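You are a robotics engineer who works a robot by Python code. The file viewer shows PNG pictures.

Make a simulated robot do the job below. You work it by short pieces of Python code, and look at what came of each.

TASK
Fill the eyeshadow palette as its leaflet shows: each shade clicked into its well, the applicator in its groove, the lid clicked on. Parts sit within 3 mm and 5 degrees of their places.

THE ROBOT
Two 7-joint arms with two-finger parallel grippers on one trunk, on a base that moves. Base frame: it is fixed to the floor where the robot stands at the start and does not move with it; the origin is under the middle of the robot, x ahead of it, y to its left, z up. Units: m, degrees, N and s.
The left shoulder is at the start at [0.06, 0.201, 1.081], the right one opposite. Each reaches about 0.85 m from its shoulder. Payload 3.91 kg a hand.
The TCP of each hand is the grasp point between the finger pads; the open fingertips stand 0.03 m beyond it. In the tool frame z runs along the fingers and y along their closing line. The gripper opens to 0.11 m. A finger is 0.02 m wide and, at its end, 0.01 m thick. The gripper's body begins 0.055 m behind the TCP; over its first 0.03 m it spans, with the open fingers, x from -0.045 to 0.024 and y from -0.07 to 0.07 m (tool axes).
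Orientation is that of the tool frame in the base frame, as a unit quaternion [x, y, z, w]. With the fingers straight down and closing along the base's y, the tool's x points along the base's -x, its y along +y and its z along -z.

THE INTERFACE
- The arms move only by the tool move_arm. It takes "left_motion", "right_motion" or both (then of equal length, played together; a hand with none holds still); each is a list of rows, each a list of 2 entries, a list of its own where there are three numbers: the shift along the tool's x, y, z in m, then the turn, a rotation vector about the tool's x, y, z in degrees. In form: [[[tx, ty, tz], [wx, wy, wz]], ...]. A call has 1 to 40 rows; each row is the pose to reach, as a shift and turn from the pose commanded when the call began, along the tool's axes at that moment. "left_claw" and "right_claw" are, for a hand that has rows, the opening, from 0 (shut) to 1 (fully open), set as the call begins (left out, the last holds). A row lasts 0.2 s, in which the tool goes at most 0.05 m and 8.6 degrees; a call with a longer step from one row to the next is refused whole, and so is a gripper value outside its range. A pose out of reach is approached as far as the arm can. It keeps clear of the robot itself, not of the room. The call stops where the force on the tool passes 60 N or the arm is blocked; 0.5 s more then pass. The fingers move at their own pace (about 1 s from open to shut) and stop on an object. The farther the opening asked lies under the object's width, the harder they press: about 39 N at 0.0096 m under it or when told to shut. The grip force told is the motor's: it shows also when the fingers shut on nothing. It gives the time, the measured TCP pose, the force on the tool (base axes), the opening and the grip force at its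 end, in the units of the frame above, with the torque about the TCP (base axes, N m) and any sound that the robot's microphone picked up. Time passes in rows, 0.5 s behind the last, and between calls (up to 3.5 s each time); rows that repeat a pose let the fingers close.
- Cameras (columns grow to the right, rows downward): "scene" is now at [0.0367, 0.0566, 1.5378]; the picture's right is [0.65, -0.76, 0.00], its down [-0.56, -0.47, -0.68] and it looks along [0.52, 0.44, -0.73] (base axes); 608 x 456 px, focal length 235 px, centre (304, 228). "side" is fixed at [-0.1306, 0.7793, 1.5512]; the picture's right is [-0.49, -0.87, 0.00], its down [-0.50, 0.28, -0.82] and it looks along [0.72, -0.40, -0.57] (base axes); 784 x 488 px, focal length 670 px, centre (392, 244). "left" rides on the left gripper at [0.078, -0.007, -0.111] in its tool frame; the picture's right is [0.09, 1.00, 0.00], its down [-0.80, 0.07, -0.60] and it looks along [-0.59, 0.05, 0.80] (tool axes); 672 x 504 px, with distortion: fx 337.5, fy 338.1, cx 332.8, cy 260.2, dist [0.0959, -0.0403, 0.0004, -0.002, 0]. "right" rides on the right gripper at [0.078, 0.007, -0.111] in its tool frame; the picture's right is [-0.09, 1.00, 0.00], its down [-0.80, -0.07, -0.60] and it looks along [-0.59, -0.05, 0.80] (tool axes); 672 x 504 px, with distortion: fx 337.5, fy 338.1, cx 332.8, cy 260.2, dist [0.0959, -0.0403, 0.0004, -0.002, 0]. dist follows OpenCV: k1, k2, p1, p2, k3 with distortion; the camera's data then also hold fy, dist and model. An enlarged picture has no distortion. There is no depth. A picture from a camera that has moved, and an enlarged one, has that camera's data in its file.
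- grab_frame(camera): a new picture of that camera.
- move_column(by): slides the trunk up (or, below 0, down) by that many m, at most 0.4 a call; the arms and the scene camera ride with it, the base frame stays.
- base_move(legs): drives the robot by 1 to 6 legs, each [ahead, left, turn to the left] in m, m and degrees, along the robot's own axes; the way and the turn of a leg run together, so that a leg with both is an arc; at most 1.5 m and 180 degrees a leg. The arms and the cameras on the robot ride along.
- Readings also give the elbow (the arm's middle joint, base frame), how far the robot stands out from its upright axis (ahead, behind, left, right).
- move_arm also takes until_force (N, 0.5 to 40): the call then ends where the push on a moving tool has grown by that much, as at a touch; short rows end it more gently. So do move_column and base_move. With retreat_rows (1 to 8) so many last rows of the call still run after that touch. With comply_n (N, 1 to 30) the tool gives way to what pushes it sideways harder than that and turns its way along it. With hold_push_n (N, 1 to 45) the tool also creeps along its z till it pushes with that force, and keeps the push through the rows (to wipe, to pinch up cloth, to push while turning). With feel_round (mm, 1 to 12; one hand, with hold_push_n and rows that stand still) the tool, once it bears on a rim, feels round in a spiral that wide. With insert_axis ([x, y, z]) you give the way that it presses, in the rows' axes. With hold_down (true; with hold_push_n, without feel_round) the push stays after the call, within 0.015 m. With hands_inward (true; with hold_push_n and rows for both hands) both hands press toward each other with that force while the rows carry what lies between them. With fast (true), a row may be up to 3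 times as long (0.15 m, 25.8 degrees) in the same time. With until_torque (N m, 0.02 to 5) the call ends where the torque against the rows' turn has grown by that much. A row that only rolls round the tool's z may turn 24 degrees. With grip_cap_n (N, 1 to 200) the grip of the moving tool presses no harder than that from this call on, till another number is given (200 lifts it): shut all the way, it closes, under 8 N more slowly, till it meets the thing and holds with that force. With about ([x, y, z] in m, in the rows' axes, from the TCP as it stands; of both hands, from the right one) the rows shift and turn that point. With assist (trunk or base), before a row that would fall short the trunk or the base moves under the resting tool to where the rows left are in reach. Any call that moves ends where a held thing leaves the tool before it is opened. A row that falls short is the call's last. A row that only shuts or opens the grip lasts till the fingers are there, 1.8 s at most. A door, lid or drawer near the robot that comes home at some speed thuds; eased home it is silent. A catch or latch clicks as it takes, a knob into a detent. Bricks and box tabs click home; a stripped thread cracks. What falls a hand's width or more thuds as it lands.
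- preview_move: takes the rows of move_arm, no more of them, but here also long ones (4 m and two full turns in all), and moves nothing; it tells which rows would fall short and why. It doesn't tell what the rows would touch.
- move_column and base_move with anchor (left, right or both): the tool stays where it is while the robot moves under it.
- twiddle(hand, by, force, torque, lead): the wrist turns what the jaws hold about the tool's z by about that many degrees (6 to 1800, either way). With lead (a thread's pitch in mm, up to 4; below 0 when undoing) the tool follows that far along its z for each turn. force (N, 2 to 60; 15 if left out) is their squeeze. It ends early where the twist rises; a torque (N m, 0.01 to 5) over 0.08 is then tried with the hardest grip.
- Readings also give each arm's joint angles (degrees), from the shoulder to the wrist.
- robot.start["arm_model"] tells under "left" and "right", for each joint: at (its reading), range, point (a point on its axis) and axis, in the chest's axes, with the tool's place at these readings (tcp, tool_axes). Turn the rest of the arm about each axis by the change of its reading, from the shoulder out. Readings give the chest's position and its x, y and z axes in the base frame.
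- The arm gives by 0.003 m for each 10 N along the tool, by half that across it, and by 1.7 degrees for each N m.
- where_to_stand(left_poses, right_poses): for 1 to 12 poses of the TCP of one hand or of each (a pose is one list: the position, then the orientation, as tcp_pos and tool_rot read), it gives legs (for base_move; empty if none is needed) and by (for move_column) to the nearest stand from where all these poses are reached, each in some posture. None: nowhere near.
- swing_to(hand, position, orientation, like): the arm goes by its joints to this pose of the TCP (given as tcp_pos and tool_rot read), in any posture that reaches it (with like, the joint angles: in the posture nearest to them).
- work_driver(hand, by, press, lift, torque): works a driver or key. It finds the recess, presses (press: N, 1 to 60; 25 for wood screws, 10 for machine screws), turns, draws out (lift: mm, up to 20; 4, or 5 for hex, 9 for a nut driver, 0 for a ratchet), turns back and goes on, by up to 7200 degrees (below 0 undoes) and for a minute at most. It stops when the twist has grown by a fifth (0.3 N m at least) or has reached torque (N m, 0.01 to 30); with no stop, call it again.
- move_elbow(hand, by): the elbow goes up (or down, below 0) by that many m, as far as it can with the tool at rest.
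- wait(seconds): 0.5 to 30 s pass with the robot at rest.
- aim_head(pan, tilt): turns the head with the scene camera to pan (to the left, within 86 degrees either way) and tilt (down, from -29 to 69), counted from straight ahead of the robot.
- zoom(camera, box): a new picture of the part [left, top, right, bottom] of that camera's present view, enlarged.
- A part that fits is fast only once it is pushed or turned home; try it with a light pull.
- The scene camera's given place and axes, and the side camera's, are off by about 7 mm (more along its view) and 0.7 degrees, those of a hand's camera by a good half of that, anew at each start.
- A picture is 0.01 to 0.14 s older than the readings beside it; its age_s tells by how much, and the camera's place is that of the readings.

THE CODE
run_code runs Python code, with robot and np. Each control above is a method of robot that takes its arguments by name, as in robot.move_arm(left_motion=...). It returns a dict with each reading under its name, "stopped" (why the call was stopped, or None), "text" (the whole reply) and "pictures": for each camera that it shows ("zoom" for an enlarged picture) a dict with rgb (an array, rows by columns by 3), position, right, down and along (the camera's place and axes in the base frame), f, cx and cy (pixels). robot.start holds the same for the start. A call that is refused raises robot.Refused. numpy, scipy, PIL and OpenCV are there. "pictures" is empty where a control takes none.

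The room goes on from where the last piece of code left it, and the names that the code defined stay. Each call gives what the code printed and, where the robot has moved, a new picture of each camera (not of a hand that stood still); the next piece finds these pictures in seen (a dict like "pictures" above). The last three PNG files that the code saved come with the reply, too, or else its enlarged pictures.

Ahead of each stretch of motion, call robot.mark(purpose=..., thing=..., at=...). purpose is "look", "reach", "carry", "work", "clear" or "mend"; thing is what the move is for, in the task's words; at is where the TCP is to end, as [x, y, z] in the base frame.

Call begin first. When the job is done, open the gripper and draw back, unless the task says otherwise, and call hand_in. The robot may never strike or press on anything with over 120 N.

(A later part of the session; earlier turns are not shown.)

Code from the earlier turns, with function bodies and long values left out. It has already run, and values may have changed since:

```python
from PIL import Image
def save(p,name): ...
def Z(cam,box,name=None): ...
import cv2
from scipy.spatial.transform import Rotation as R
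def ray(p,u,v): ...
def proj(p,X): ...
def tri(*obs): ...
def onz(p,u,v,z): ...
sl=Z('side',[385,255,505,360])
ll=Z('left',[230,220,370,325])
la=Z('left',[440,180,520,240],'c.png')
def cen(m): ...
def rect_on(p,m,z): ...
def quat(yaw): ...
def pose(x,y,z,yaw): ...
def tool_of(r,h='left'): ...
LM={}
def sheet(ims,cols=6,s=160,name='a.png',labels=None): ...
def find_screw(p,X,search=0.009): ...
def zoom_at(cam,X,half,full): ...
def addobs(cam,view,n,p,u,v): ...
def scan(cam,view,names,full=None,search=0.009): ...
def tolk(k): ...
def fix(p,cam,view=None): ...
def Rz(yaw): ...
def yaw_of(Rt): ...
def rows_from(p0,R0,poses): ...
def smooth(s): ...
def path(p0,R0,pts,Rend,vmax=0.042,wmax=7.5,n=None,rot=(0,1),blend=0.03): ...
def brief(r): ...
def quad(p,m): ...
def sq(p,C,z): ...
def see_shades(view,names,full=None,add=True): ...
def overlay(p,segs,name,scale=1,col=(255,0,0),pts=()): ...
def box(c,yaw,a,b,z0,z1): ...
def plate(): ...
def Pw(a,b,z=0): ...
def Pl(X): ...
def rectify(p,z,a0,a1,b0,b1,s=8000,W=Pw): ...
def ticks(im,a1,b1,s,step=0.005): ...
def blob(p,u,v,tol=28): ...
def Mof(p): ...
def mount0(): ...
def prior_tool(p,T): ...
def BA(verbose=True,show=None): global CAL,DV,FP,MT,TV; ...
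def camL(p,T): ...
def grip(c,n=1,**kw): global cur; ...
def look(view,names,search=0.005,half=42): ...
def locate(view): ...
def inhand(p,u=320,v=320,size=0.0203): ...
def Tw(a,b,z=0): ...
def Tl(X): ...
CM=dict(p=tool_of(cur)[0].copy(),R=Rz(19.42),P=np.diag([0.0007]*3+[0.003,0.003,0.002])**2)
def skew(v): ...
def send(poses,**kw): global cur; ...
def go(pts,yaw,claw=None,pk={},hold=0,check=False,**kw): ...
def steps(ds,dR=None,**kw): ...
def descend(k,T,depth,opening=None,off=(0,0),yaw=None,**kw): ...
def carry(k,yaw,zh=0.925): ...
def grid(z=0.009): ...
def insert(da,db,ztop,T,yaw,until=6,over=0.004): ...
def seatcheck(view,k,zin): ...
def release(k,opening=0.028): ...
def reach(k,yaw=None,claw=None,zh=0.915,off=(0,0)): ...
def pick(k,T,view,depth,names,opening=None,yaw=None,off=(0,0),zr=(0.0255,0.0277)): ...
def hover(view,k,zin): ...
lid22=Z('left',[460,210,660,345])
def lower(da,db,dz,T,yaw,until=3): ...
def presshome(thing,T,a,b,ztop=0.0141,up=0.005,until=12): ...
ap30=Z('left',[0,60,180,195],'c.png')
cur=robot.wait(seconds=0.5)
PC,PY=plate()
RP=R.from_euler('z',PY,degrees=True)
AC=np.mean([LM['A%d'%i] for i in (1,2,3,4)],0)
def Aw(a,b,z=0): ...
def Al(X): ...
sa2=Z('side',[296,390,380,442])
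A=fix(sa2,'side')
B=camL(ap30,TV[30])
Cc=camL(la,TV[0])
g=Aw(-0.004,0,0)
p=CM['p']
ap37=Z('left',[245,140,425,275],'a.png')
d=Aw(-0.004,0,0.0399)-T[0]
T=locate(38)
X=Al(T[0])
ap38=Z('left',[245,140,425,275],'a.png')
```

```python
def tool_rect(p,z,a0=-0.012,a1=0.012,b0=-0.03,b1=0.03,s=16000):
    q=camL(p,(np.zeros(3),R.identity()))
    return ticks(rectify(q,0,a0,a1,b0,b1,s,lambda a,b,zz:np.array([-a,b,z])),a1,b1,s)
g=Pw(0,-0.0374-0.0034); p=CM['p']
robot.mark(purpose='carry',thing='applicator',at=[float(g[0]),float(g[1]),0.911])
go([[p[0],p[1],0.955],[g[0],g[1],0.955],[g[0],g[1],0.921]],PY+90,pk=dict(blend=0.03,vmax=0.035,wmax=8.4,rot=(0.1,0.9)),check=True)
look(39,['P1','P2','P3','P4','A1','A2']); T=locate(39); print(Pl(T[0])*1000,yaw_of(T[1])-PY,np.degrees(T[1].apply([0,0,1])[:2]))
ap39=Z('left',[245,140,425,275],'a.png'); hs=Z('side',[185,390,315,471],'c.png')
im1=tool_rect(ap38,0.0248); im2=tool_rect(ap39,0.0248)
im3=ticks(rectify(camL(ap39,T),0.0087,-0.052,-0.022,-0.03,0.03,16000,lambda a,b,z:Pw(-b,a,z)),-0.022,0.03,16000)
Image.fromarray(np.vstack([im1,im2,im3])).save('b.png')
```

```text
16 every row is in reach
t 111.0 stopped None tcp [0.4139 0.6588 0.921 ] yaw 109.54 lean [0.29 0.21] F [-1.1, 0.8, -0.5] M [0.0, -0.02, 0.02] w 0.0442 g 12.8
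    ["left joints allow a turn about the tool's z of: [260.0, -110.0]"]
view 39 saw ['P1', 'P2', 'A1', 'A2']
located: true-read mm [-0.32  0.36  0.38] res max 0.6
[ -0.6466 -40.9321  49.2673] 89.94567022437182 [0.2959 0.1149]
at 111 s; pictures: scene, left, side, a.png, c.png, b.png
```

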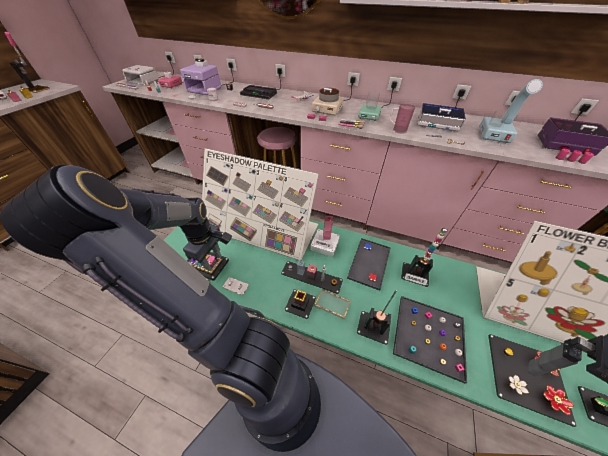

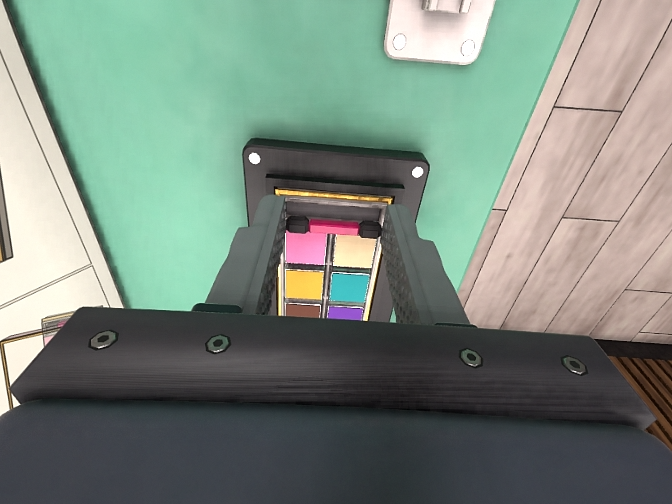

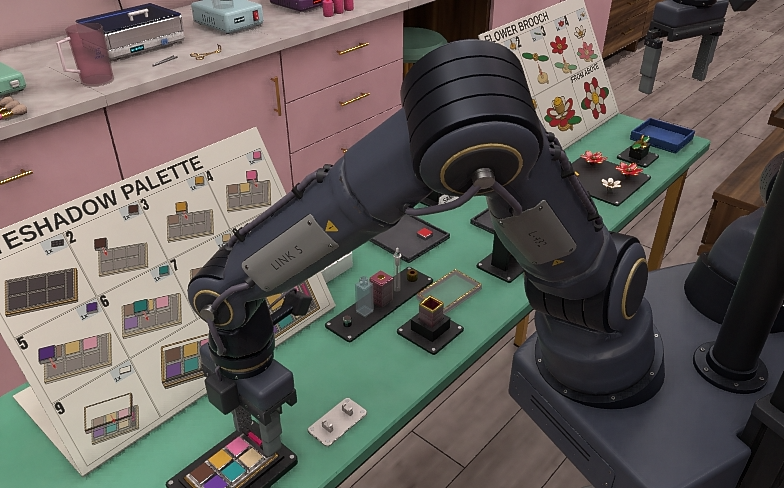

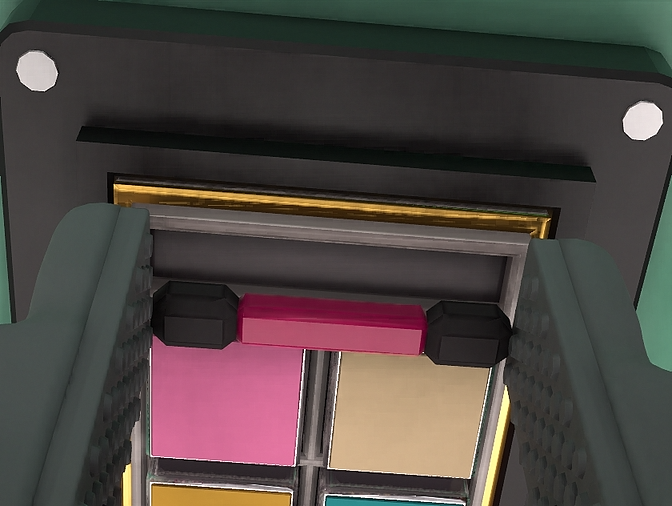

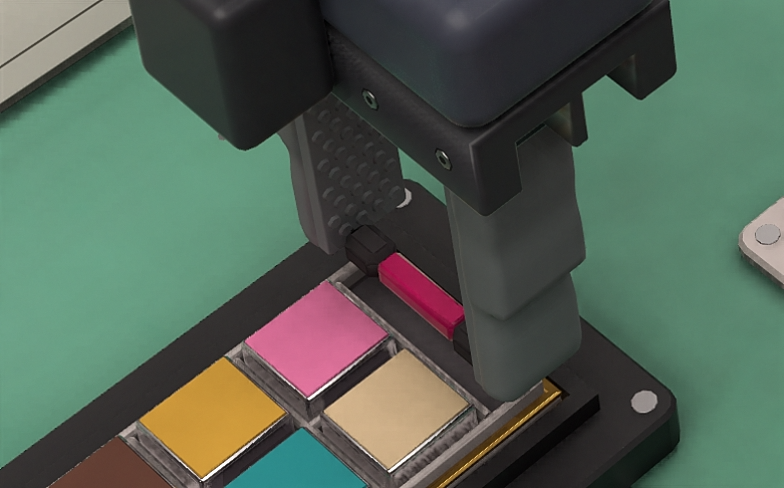

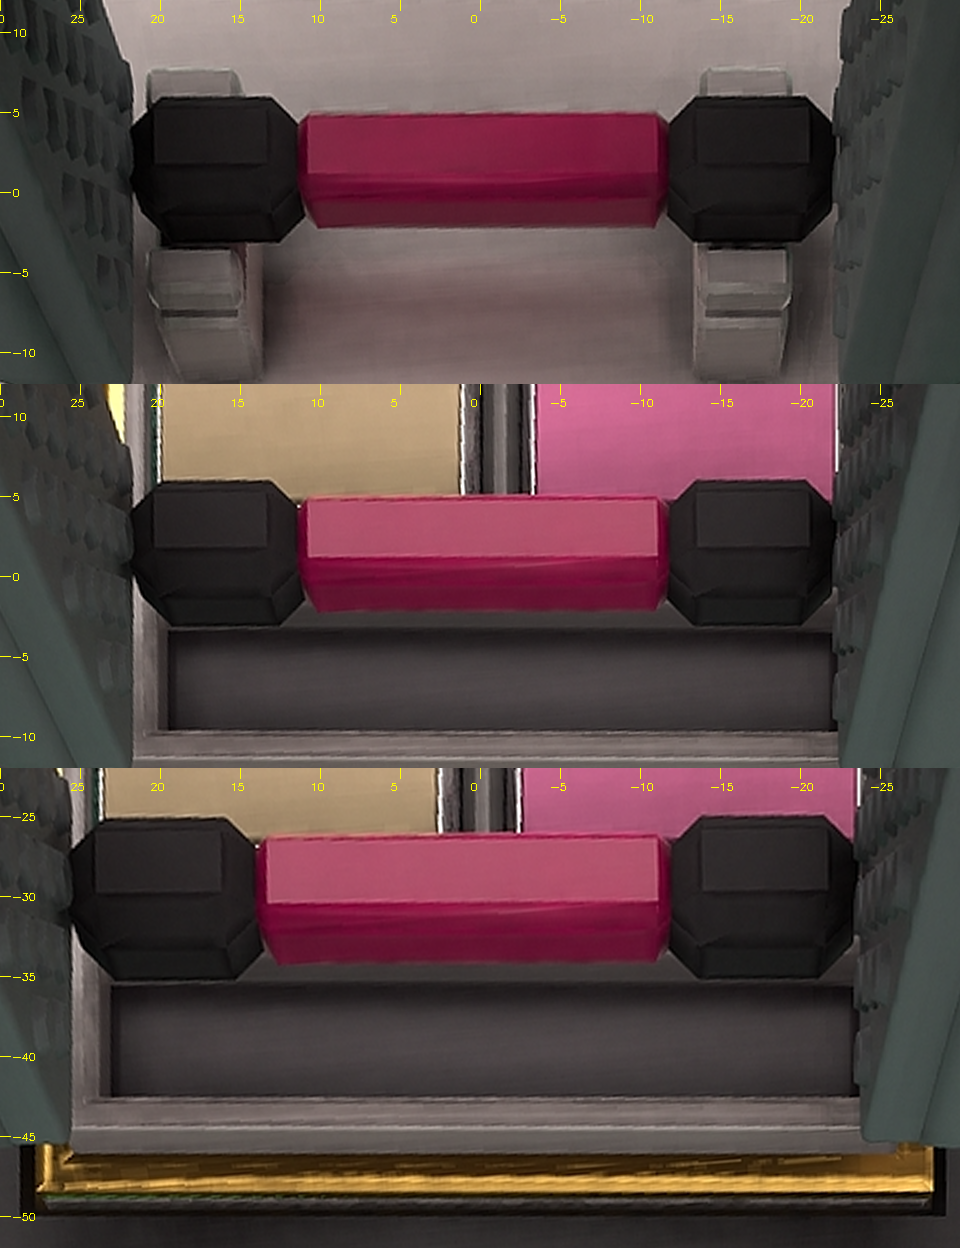

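```python
lower(0.0004,0.0,0.0492-0.0392,T,PY+90)
look(40,['P1','P2','P3','P4','A1','A2']); T=locate(40); print(Pl(T[0])*1000,yaw_of(T[1])-PY,'applicator top',Pl(T[0]+T[1].apply([-0.00355,-0.00025,0.0248]))*1000)
ap40=Z('left',[245,140,425,275],'a.png'); hs=Z('side',[185,400,315,481],'b.png')
```

```text
t 112.3 stopped None tcp [0.4143 0.6593 0.9116] yaw 109.54 lean [0.29 0.21] F [0.7, 0.4, 0.4] M [0.02, 0.01, 0.01] w 0.0442 g 12.7
    ["left joints allow a turn about the tool's z of: [260.0, -110.0]"]
view 40 saw ['P1', 'P2', 'A1', 'A2']
located: true-read mm [-0.25  0.3  -0.15] res max 1.2
[ -0.059  -40.6703  39.3403] 89.93900610249702 applicator top [  0.3082 -37.0958  14.5453]
at 112 s; pictures: scene, left, side, a.png, b.png
```

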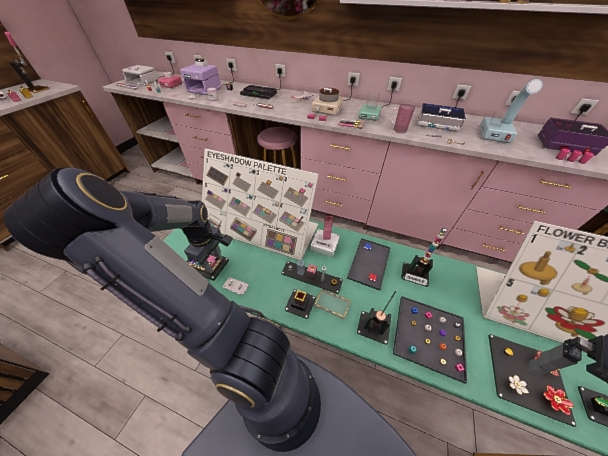

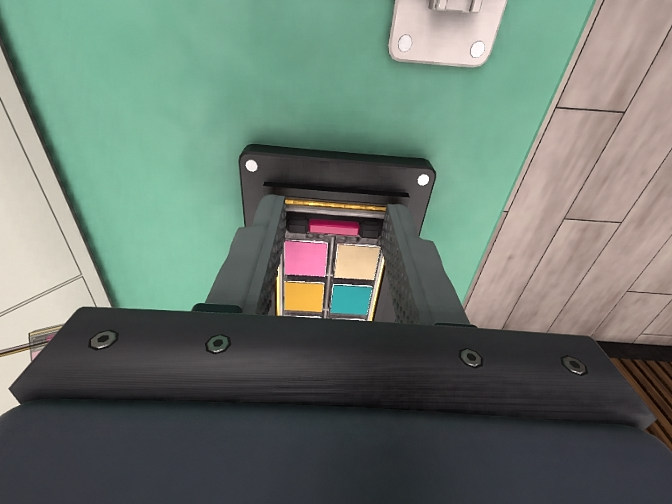

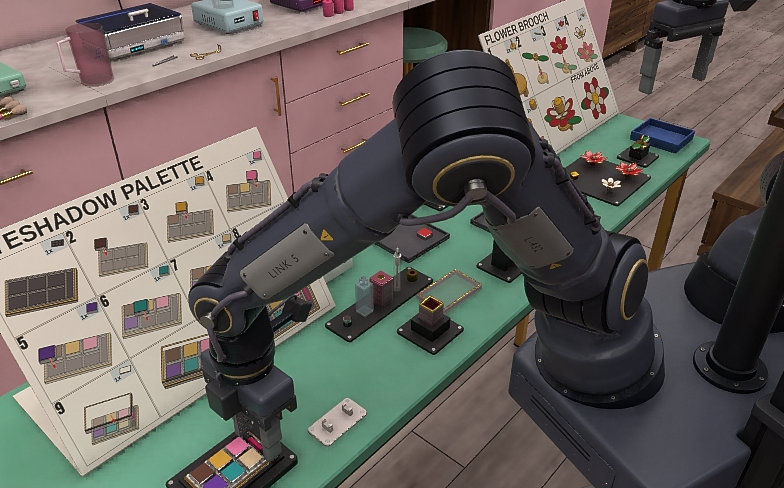

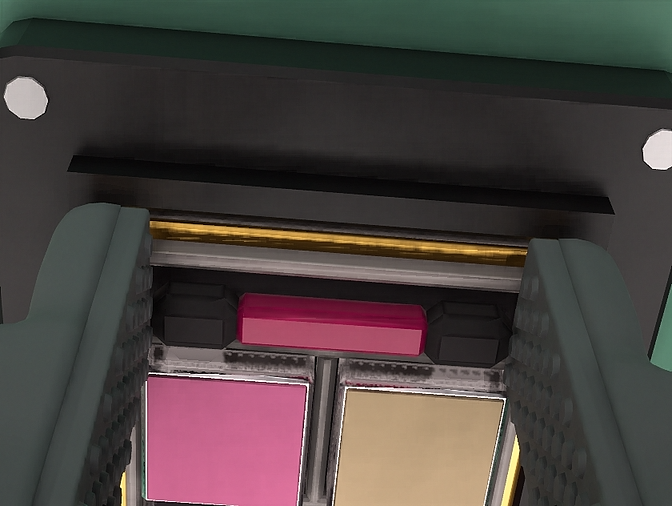

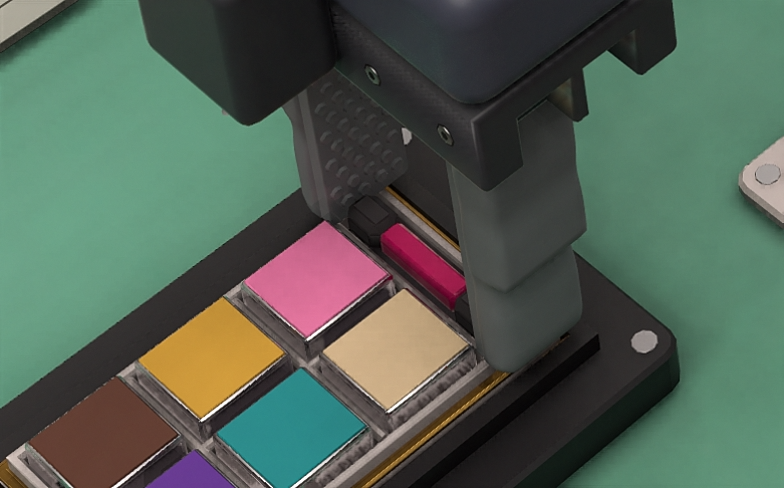

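```python
robot.mark(purpose='clear',thing='applicator',at=[float(x) for x in CM['p']+[0,0,0.05]])
grip(0.052/0.11)
look(41,['P1','P2','P3','P4','A1','A2']); T=locate(41)
ap41=Z('left',[245,140,425,275]); hs=Z('side',[215,410,300,463],'b.png')
W2=lambda a,b,z:Pw(-b,a,z)
Image.fromarray(np.vstack([ticks(rectify(p,0.0111,-0.047,-0.027,-0.03,0.03,16000,W2),-0.027,0.03,16000) for p in (camL(ap41,T),fix(hs,'side'))])).save('a.png')
sl2=Z('side',[410,258,495,318]); A=fix(sl2,'side'); B=camL(ll,TV[0]); Cc=camL(lid22,TV[22])
full=robot.grab_frame(camera='scene')['pictures']['scene']; D=fix(zoom_at('scene',np.array([0.565,0.287,0.875]),28,full),'scene')
A0=fix(sl,'side')
cs=[tri((A0,442,68),(B,138,391)),tri((A0,561,134),(B,86,273)),tri((A0,264,181),(B,396,354))]; print(cs)
LC=(cs[1][0]+cs[2][0])/2; e=cs[2][0]-cs[0][0]; LY=np.degrees(np.arctan2(e[1],e[0]))-90; print(LC,LY)
def Lw(a,b,z=0): return LC+R.from_euler('z',LY,degrees=True).apply([a,b,z])
ims=[ticks(rectify(p,0,-0.04,0.04,-0.058,0.058,6000,Lw),0.04,0.058,6000,0.01) for p in (A,B,Cc,D)]
Image.fromarray(np.vstack([np.hstack(ims[:2]),np.hstack(ims[2:])])).save('c.png')
```

```text
t 113.1 stopped None tcp [0.4148 0.6596 0.9119] yaw 109.54 lean [0.29 0.21] F [0.6, 0.6, -0.6] M [-0.04, -0.02, -0.01] w 0.0524 g 0.3
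    ["left joints allow a turn about the tool's z of: [260.0, -110.0]"]
view 41 saw ['P1', 'P2', 'A1', 'A2']
located: true-read mm [-0.22  0.32 -0.12] res max 1.4
[(array([0.6051, 0.2474, 0.8714]), [0.0001, 0.0001]), (array([0.5519, 0.233 , 0.8727]), [0.0004, 0.0004]), (array([0.5811, 0.336 , 0.8706]), [0.0001, 0.0001])]
[0.5665 0.2845 0.8716] 15.138968952471885
at 113 s; pictures: scene, left, side, b.png, a.png, c.png
```

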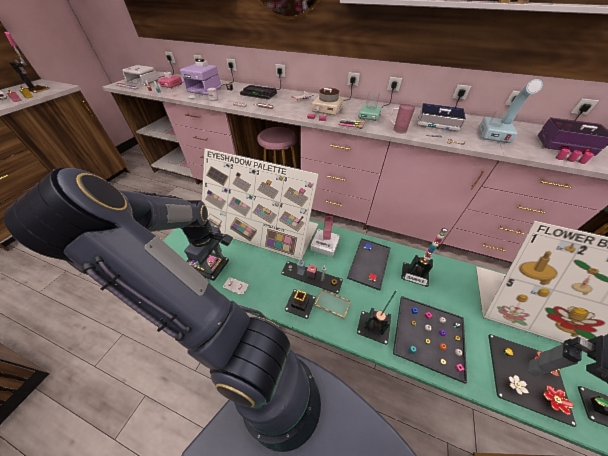

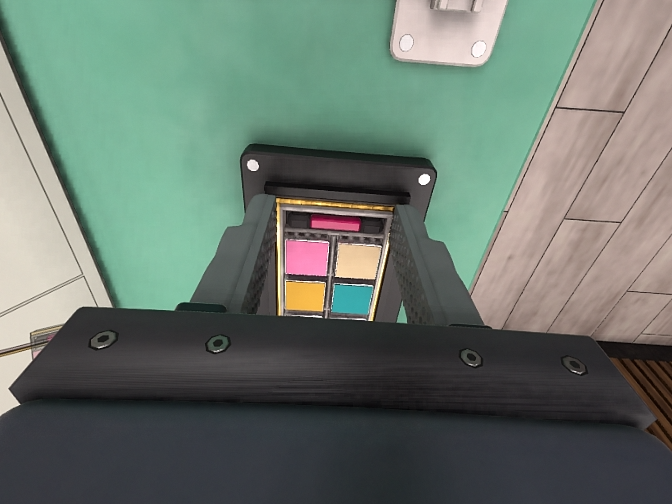

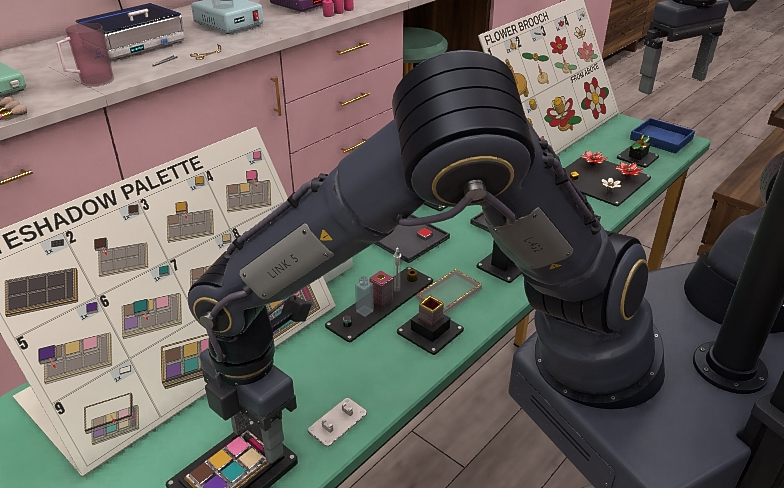

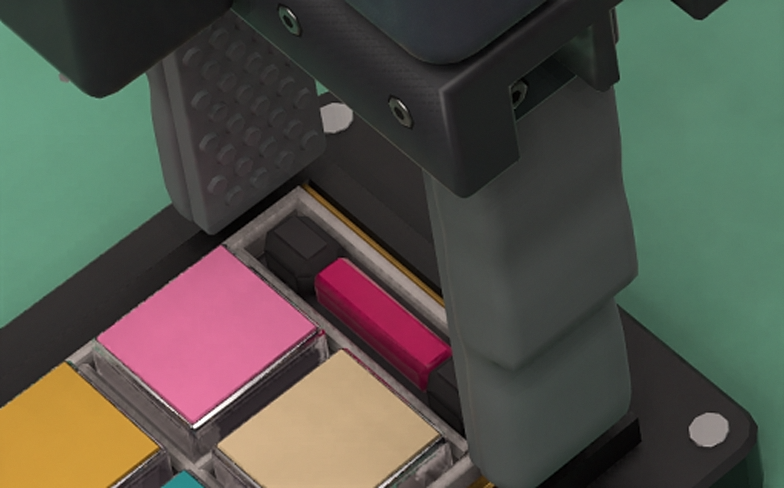

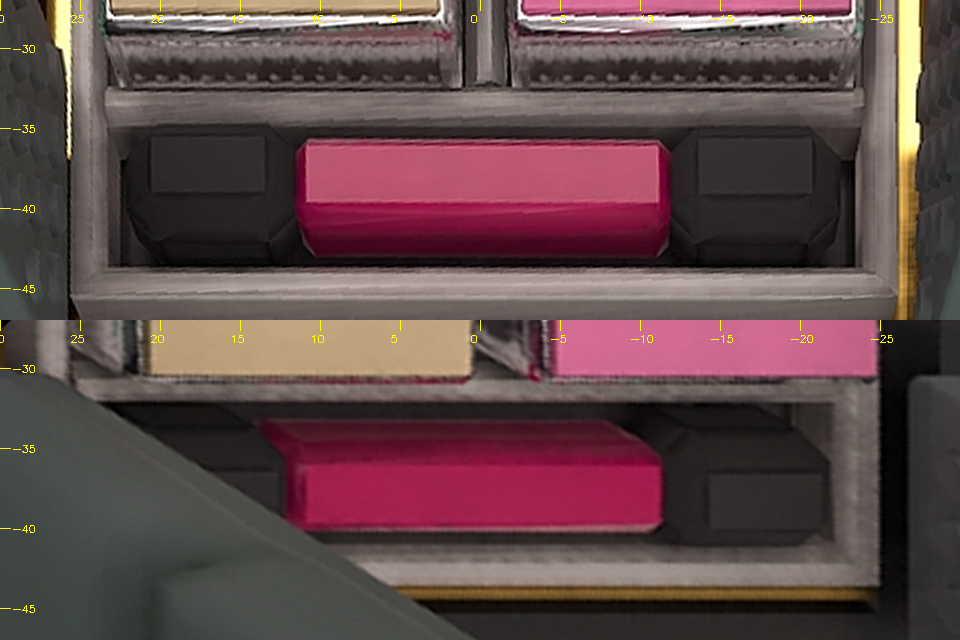

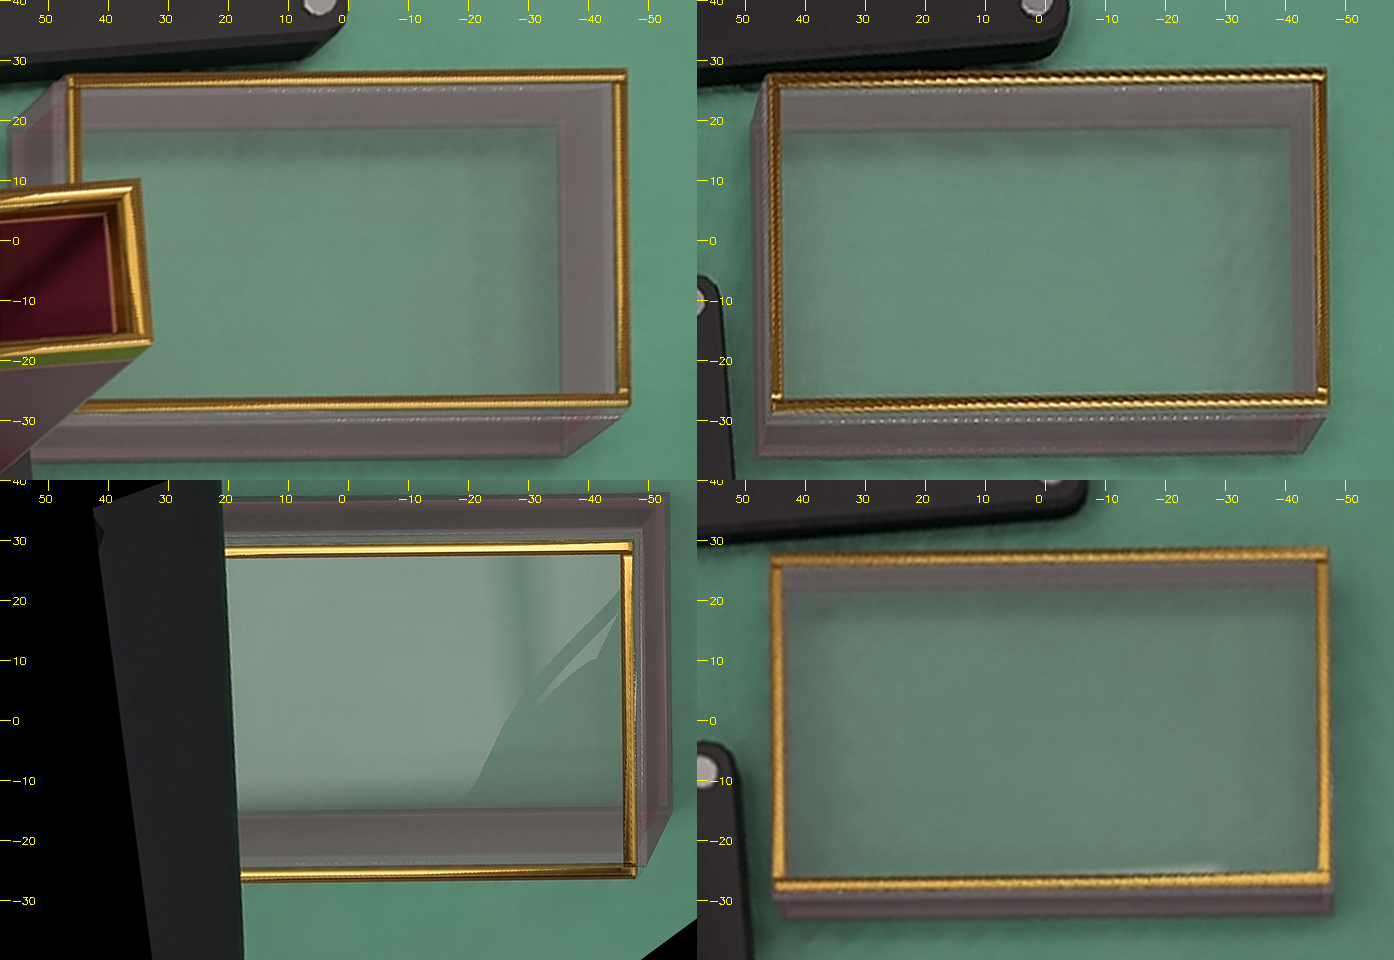

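```python
n1=Z('scene',[360,280,420,345],'a.png'); t1=Z('scene',[285,250,345,300],'b.png'); t2=Z('side',[350,235,450,300],'c.png')
print(cur['left_elbow'],cur['left_joint angles'])
```

```text
[0.2442, 0.5056, 1.3324] [-66.8, -23.1, -126.7, 106.0, -37.8, 46.4, 67.7]
at 113 s; pictures: a.png, b.png, c.png
```

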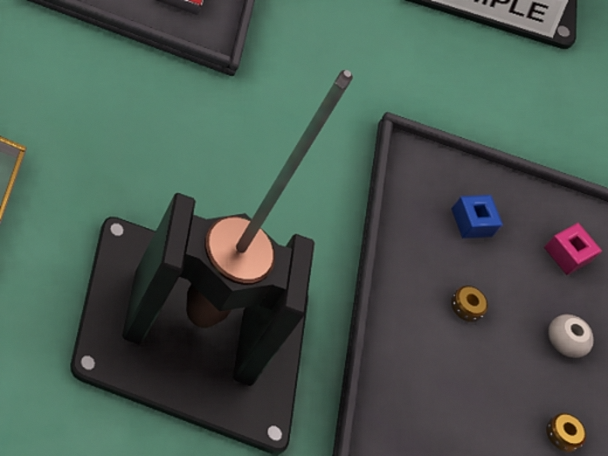

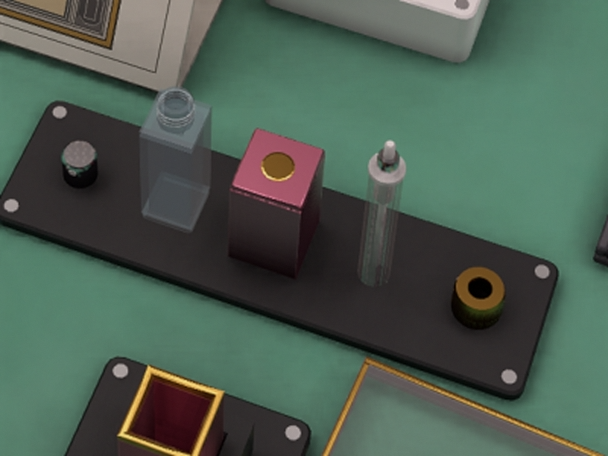

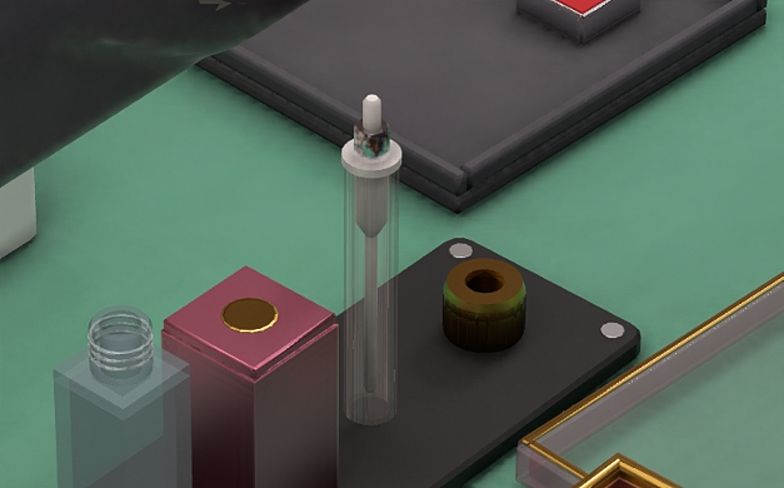

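```python
A=fix(n1,'scene'); nc=(LM['N1']+LM['N3'])/2
o,d=ray(A,346,73); t=((nc-o)[:2]@d[:2])/(d[:2]@d[:2]); print('needle top',o+t*d,nc)
print('tube top',tri((fix(t1,'scene'),390,145),(fix(t2,'side'),372,97)))
LC=Lw(0.0007,-0.0005,-0.0008); LY+=0.6
def Ll(X): return R.from_euler('z',-LY,degrees=True).apply(np.array(X)-LC)
print(LC,LY,'tube',Ll(tri((fix(t1,'scene'),390,145),(fix(t2,'side'),372,97))[0]),'needle',Ll(o+t*d),'Q1',Ll(LM['Q1']),'H4',Ll(LM['H4']),'H1',Ll(LM['H1']))
p=CM['p']
for yaw in (LY-90,LY):
    R0=CM['R']; 
    pts=[[p[0],p[1],1.0],[LC[0],LC[1],1.02],[LC[0],LC[1],0.92]]
    pos=path(p,R0,pts,R0,n=28,blend=0.06); y0=yaw_of(R0)
    s=np.clip((np.arange(1,29)-2)/23,0,1)
    ps=[(a,Rz(y0+(yaw-y0)*k)) for (a,_),k in zip(pos,s)]
    print(yaw,robot.preview_move(left_motion=rows_from(p,R0,ps))['text'])
```

```text
needle top [0.5881 0.1546 1.077 ] [0.5881 0.1544 0.8663]
tube top (array([0.612 , 0.3558, 0.9475]), [0.0003, 0.0003])
[0.5673 0.2842 0.8708] 15.738968952471884 tube [0.0625 0.0567 0.0767] needle [-0.0151 -0.1304  0.2062] Q1 [ 0.0443 -0.0004 -0.0045] H4 [-0.0062  0.0589 -0.0045] H1 [-0.0691  0.0548 -0.0045]
-74.26103104752812 left hand would fall short: row 25, 26, 27, 28 (row 25: joint 6, 7 at its end (1 is at the shoulder); short by 0.003 m and 39.0 degrees; another posture of the arm reaches the last pose; with assist the robot looks for a place from which the rows are in reach)
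15.738968952471884 every row is in reach
at 113 s; pictures: scene, side
```

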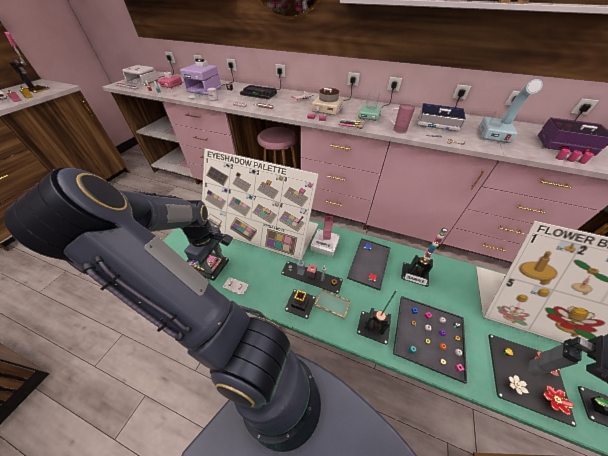

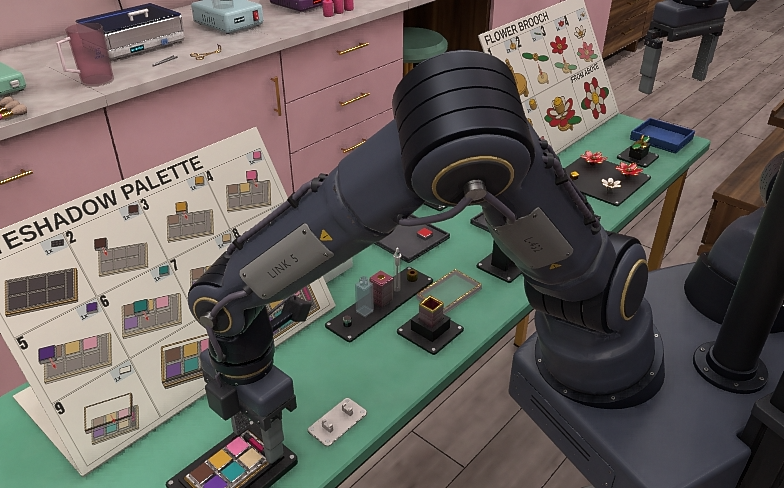

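```python
p=CM['p']
robot.mark(purpose='reach',thing='lid',at=[float(LC[0]),float(LC[1]),float(LC[2]+0.026)])
go([[p[0],p[1],0.99],[LC[0],LC[1],1.01],[LC[0],LC[1],0.916]],LY,claw=0.103/0.11,pk=dict(blend=0.05,rot=(0.08,0.8),wmax=8.4),check=True)
print(cur['left_elbow'],cur['left_joint angles'])
look(42,['H1','H2','H3','H4','Q1','Q4','N1','N2','N3']); T=locate(42); print(Ll(T[0])*1000,yaw_of(T[1])-LY)
l42=Z('left',[180,90,500,330]); ls=Z('side',[395,240,510,312],'b.png'); ps1=Z('side',[165,407,295,488],'c.png')
Image.fromarray(ticks(rectify(camL(l42,T),0,-0.04,0.04,-0.062,0.062,9000,Lw),0.04,0.062,9000)).save('a.png')
```

```text
18 every row is in reach
t 117.8 stopped None tcp [0.5686 0.2863 0.9154] yaw 15.63 lean [-0.03  0.23] F [0.3, 0.6, -0.2] M [-0.03, 0.01, 0.01] w 0.1033 g 0.1
    ["left joints allow a turn about the tool's z of: [230.0, -220.0]"]
[0.4182, 0.2388, 1.3918] [-51.1, 35.4, -57.8, 130.3, 18.5, 29.8, -1.5]
view 42 saw ['H1', 'H2', 'H4', 'Q1', 'N2', 'N3']
located: true-read mm [-0.32 -0.79  0.68] res max 0.8
[ 1.2849  0.9935 45.2581] -0.05928010230542746
at 118 s; pictures: scene, left, side, b.png, c.png, a.png
```

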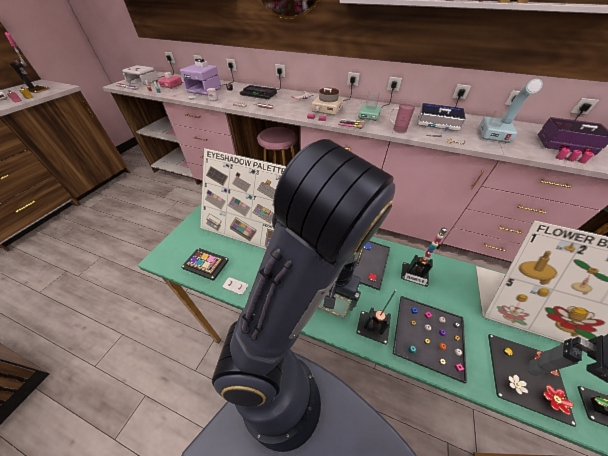

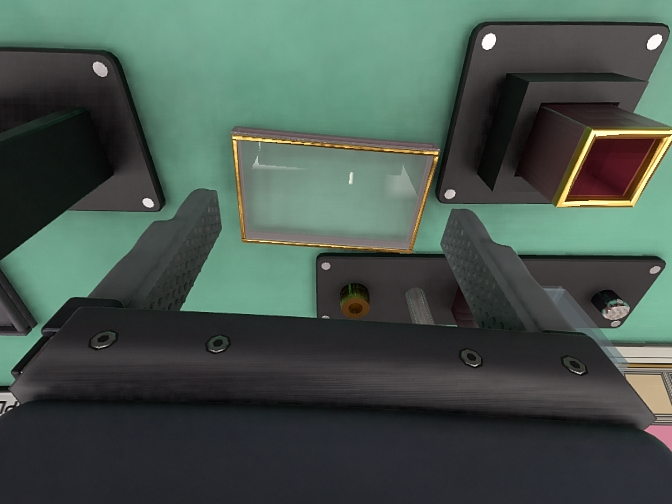

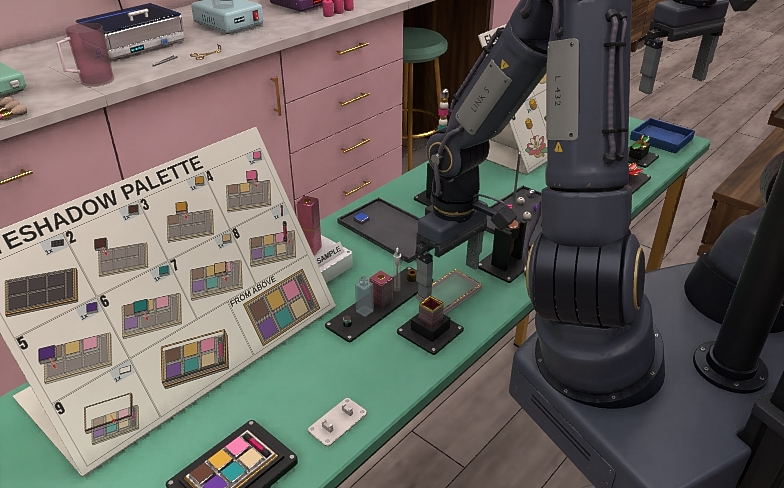

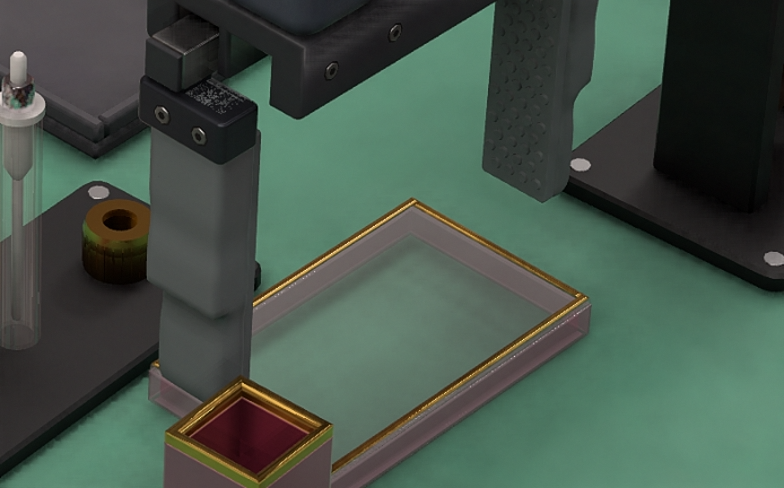

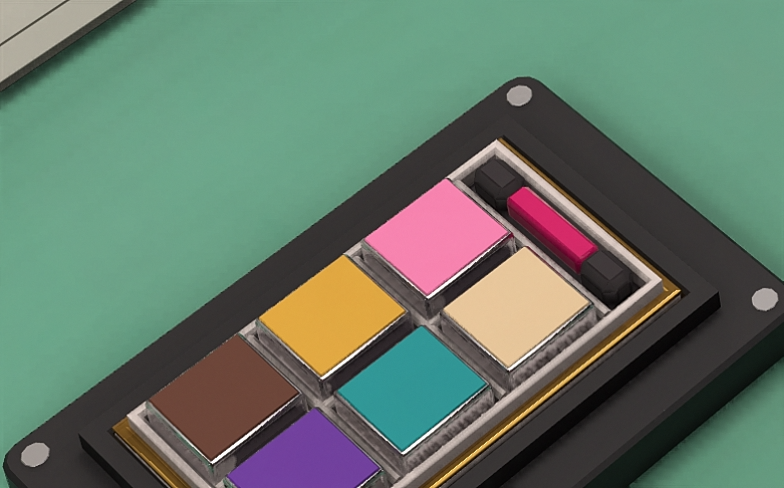

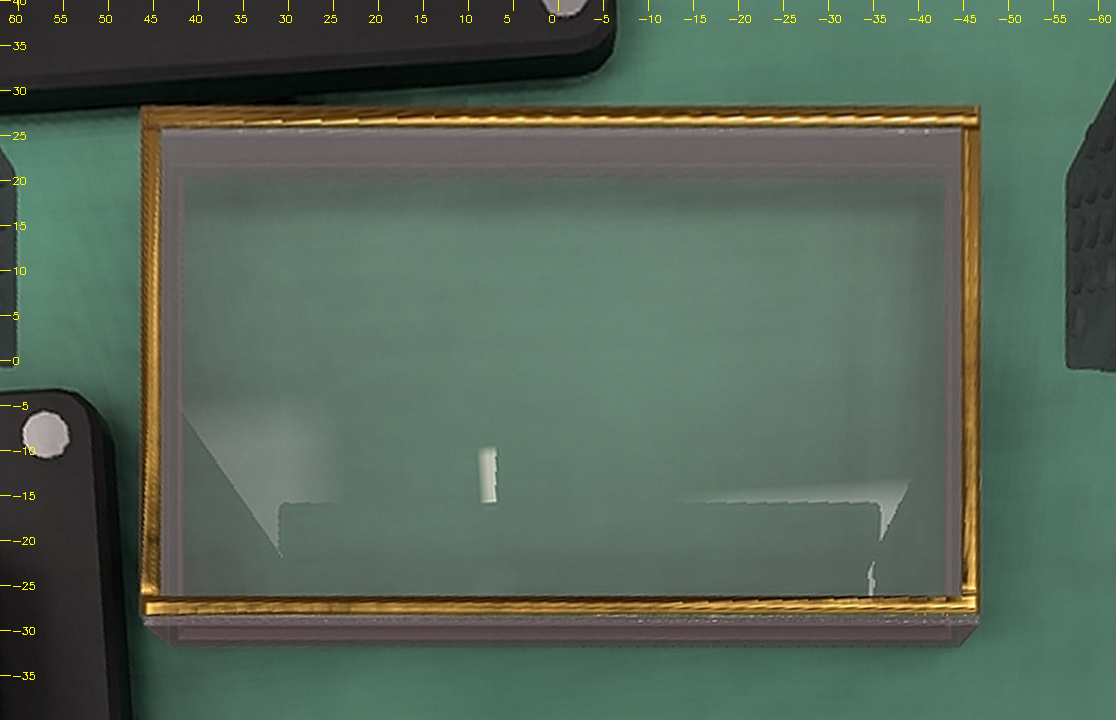

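```python
LC=Lw(0,-0.0003,0); LY+=0.1
d=Lw(0,0,0.03-0.0041)-T[0]; dR=Rz(LY)*T[1].inv()
steps([[d[0],d[1],d[2]*s] for s in (0.25,0.55,0.85,1.0)],dR)
look(43,['H1','H2','H3','H4','Q1','Q4','N1','N2','N3']); T=locate(43); X=Ll(T[0]); print(X*1000,yaw_of(T[1])-LY,np.degrees(T[1].apply([0,0,1])[:2]))
if abs(X[0])<0.002 and abs(X[1])<0.002 and 0.0250<X[2]<0.0268 and abs(cur['left_contact_force'][2])<2:
    grip(0.0875/0.11)
    look(44,['H1','H2','H3','H4','Q1','Q4','N1','N2','N3']); T=locate(44); print(Ll(T[0])*1000)
l44=Z('left',[180,90,500,330],'a.png'); ls=Z('side',[395,250,510,322],'b.png')
```

```text
t 118.9 stopped None tcp [0.5671 0.2822 0.897 ] yaw 15.74 lean [-0.05 -0.47] F [-0.1, -0.4, 0.4] M [0.02, 0.0, -0.04] w 0.1033 g 0.1
    ["left joints allow a turn about the tool's z of: [240.0, -220.0]"]
view 43 saw ['H1', 'Q1', 'N2', 'N3']
located: true-read mm [-0.45  0.14 -0.45] res max 0.6
[-1.1507 -1.3057 25.7273] -0.1468800155407468 [-0.0845 -0.3952]
t 119.7 stopped None tcp [0.5671 0.2825 0.8981] yaw 15.63 lean [ 0.24 -0.08] F [0.7, 0.1, -0.5] M [0.01, 0.0, 0.01] w 0.0933 g 23.6
    ["left joints allow a turn about the tool's z of: [240.0, -220.0]"]
view 44 saw ['H1', 'Q1', 'N2', 'N3']
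located: true-read mm [-0.45  0.24 -0.96] res max 0.4
[-1.0438 -0.9282 26.3104]
at 120 s; pictures: scene, left, side, a.png, b.png
```

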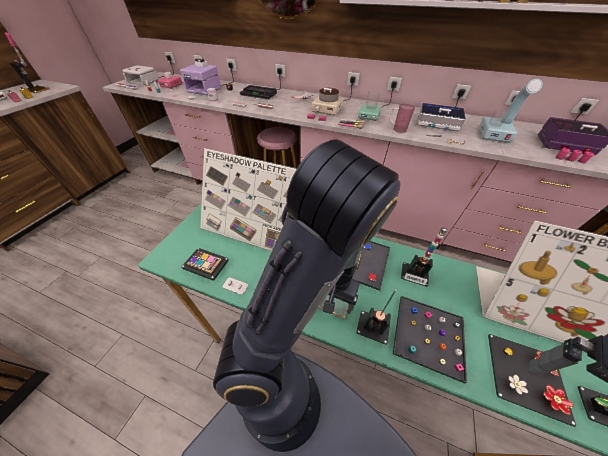

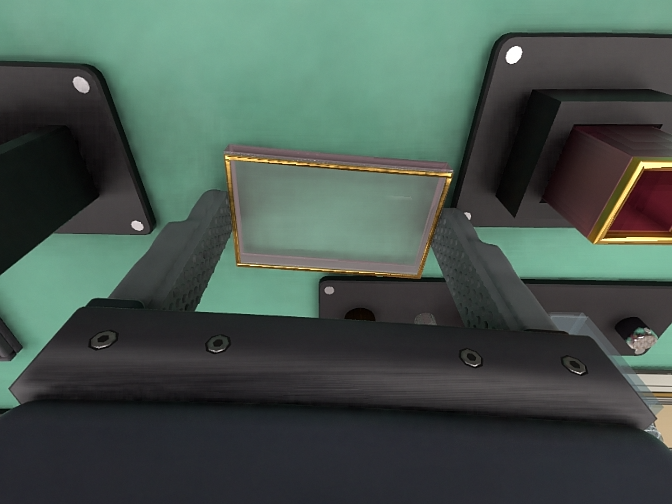

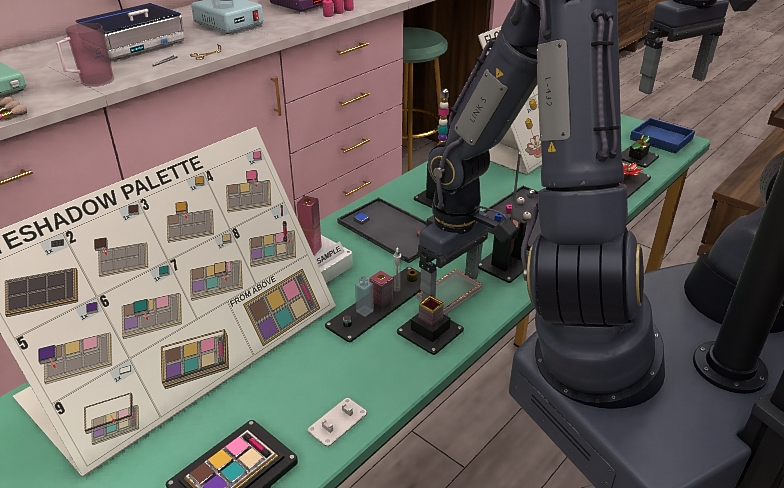

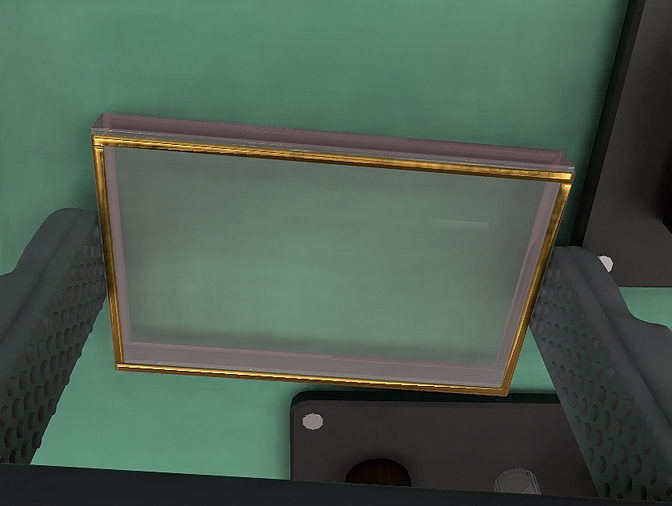

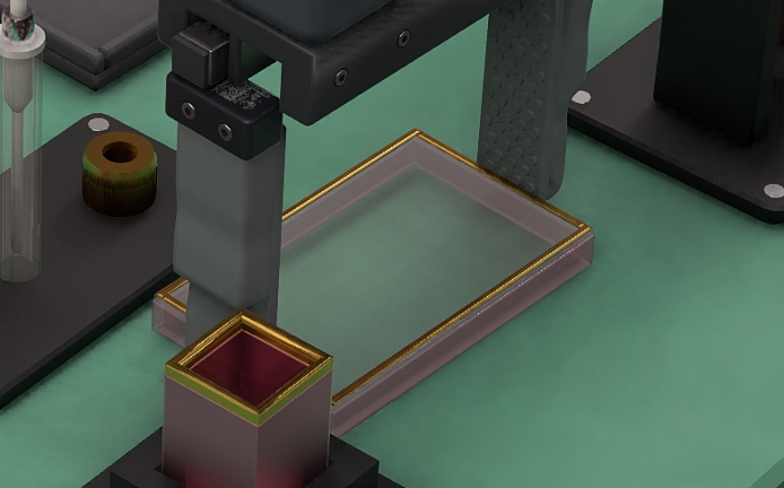

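```python
p=CM['p']; g=Pw(-0.001,0.0002)
robot.mark(purpose='carry',thing='lid',at=[float(g[0]),float(g[1]),0.915])
go([[p[0],p[1],1.005],[g[0],g[1],0.99],[g[0],g[1],0.927]],PY,pk=dict(blend=0.045,rot=(0.2,0.9),vmax=0.038),check=True)
print(cur['left_elbow'],cur['left_joint angles'])
look(45,['P1','P2','P3','P4','A1','A2']); T=locate(45); print(Pl(T[0])*1000,yaw_of(T[1])-PY,np.degrees(T[1].apply([0,0,1])[:2]))
l45=Z('left',[180,90,500,330],'a.png'); hs=Z('side',[165,400,305,488],'b.png')
Image.fromarray(np.vstack([tool_rect(q,0.026,-0.036,0.036,-0.055,0.055,9000) for q in (l44,l45)])).save('c.png')
```

```text
18 every row is in reach
t 124.4 stopped None tcp [0.3994 0.6976 0.9287] yaw 19.34 lean [-0.45 -0.08] F [0.5, -0.6, 0.6] M [0.01, -0.02, -0.02] w 0.0933 g 23.6
    ["left joints allow a turn about the tool's z of: [160.0, -210.0]"]
[0.2342, 0.5118, 1.3255] [-64.2, -25.2, -124.9, 98.1, -36.6, 52.8, -28.2]
view 45 saw ['P1', 'P2', 'P4', 'A1', 'A2']
located: true-read mm [0.88 0.04 0.15] res max 1.0
[-0.3052 -0.2151 56.7392] -0.16204195678273692 [-0.2779 -0.0872]
at 124 s; pictures: scene, left, side, a.png, b.png, c.png
```

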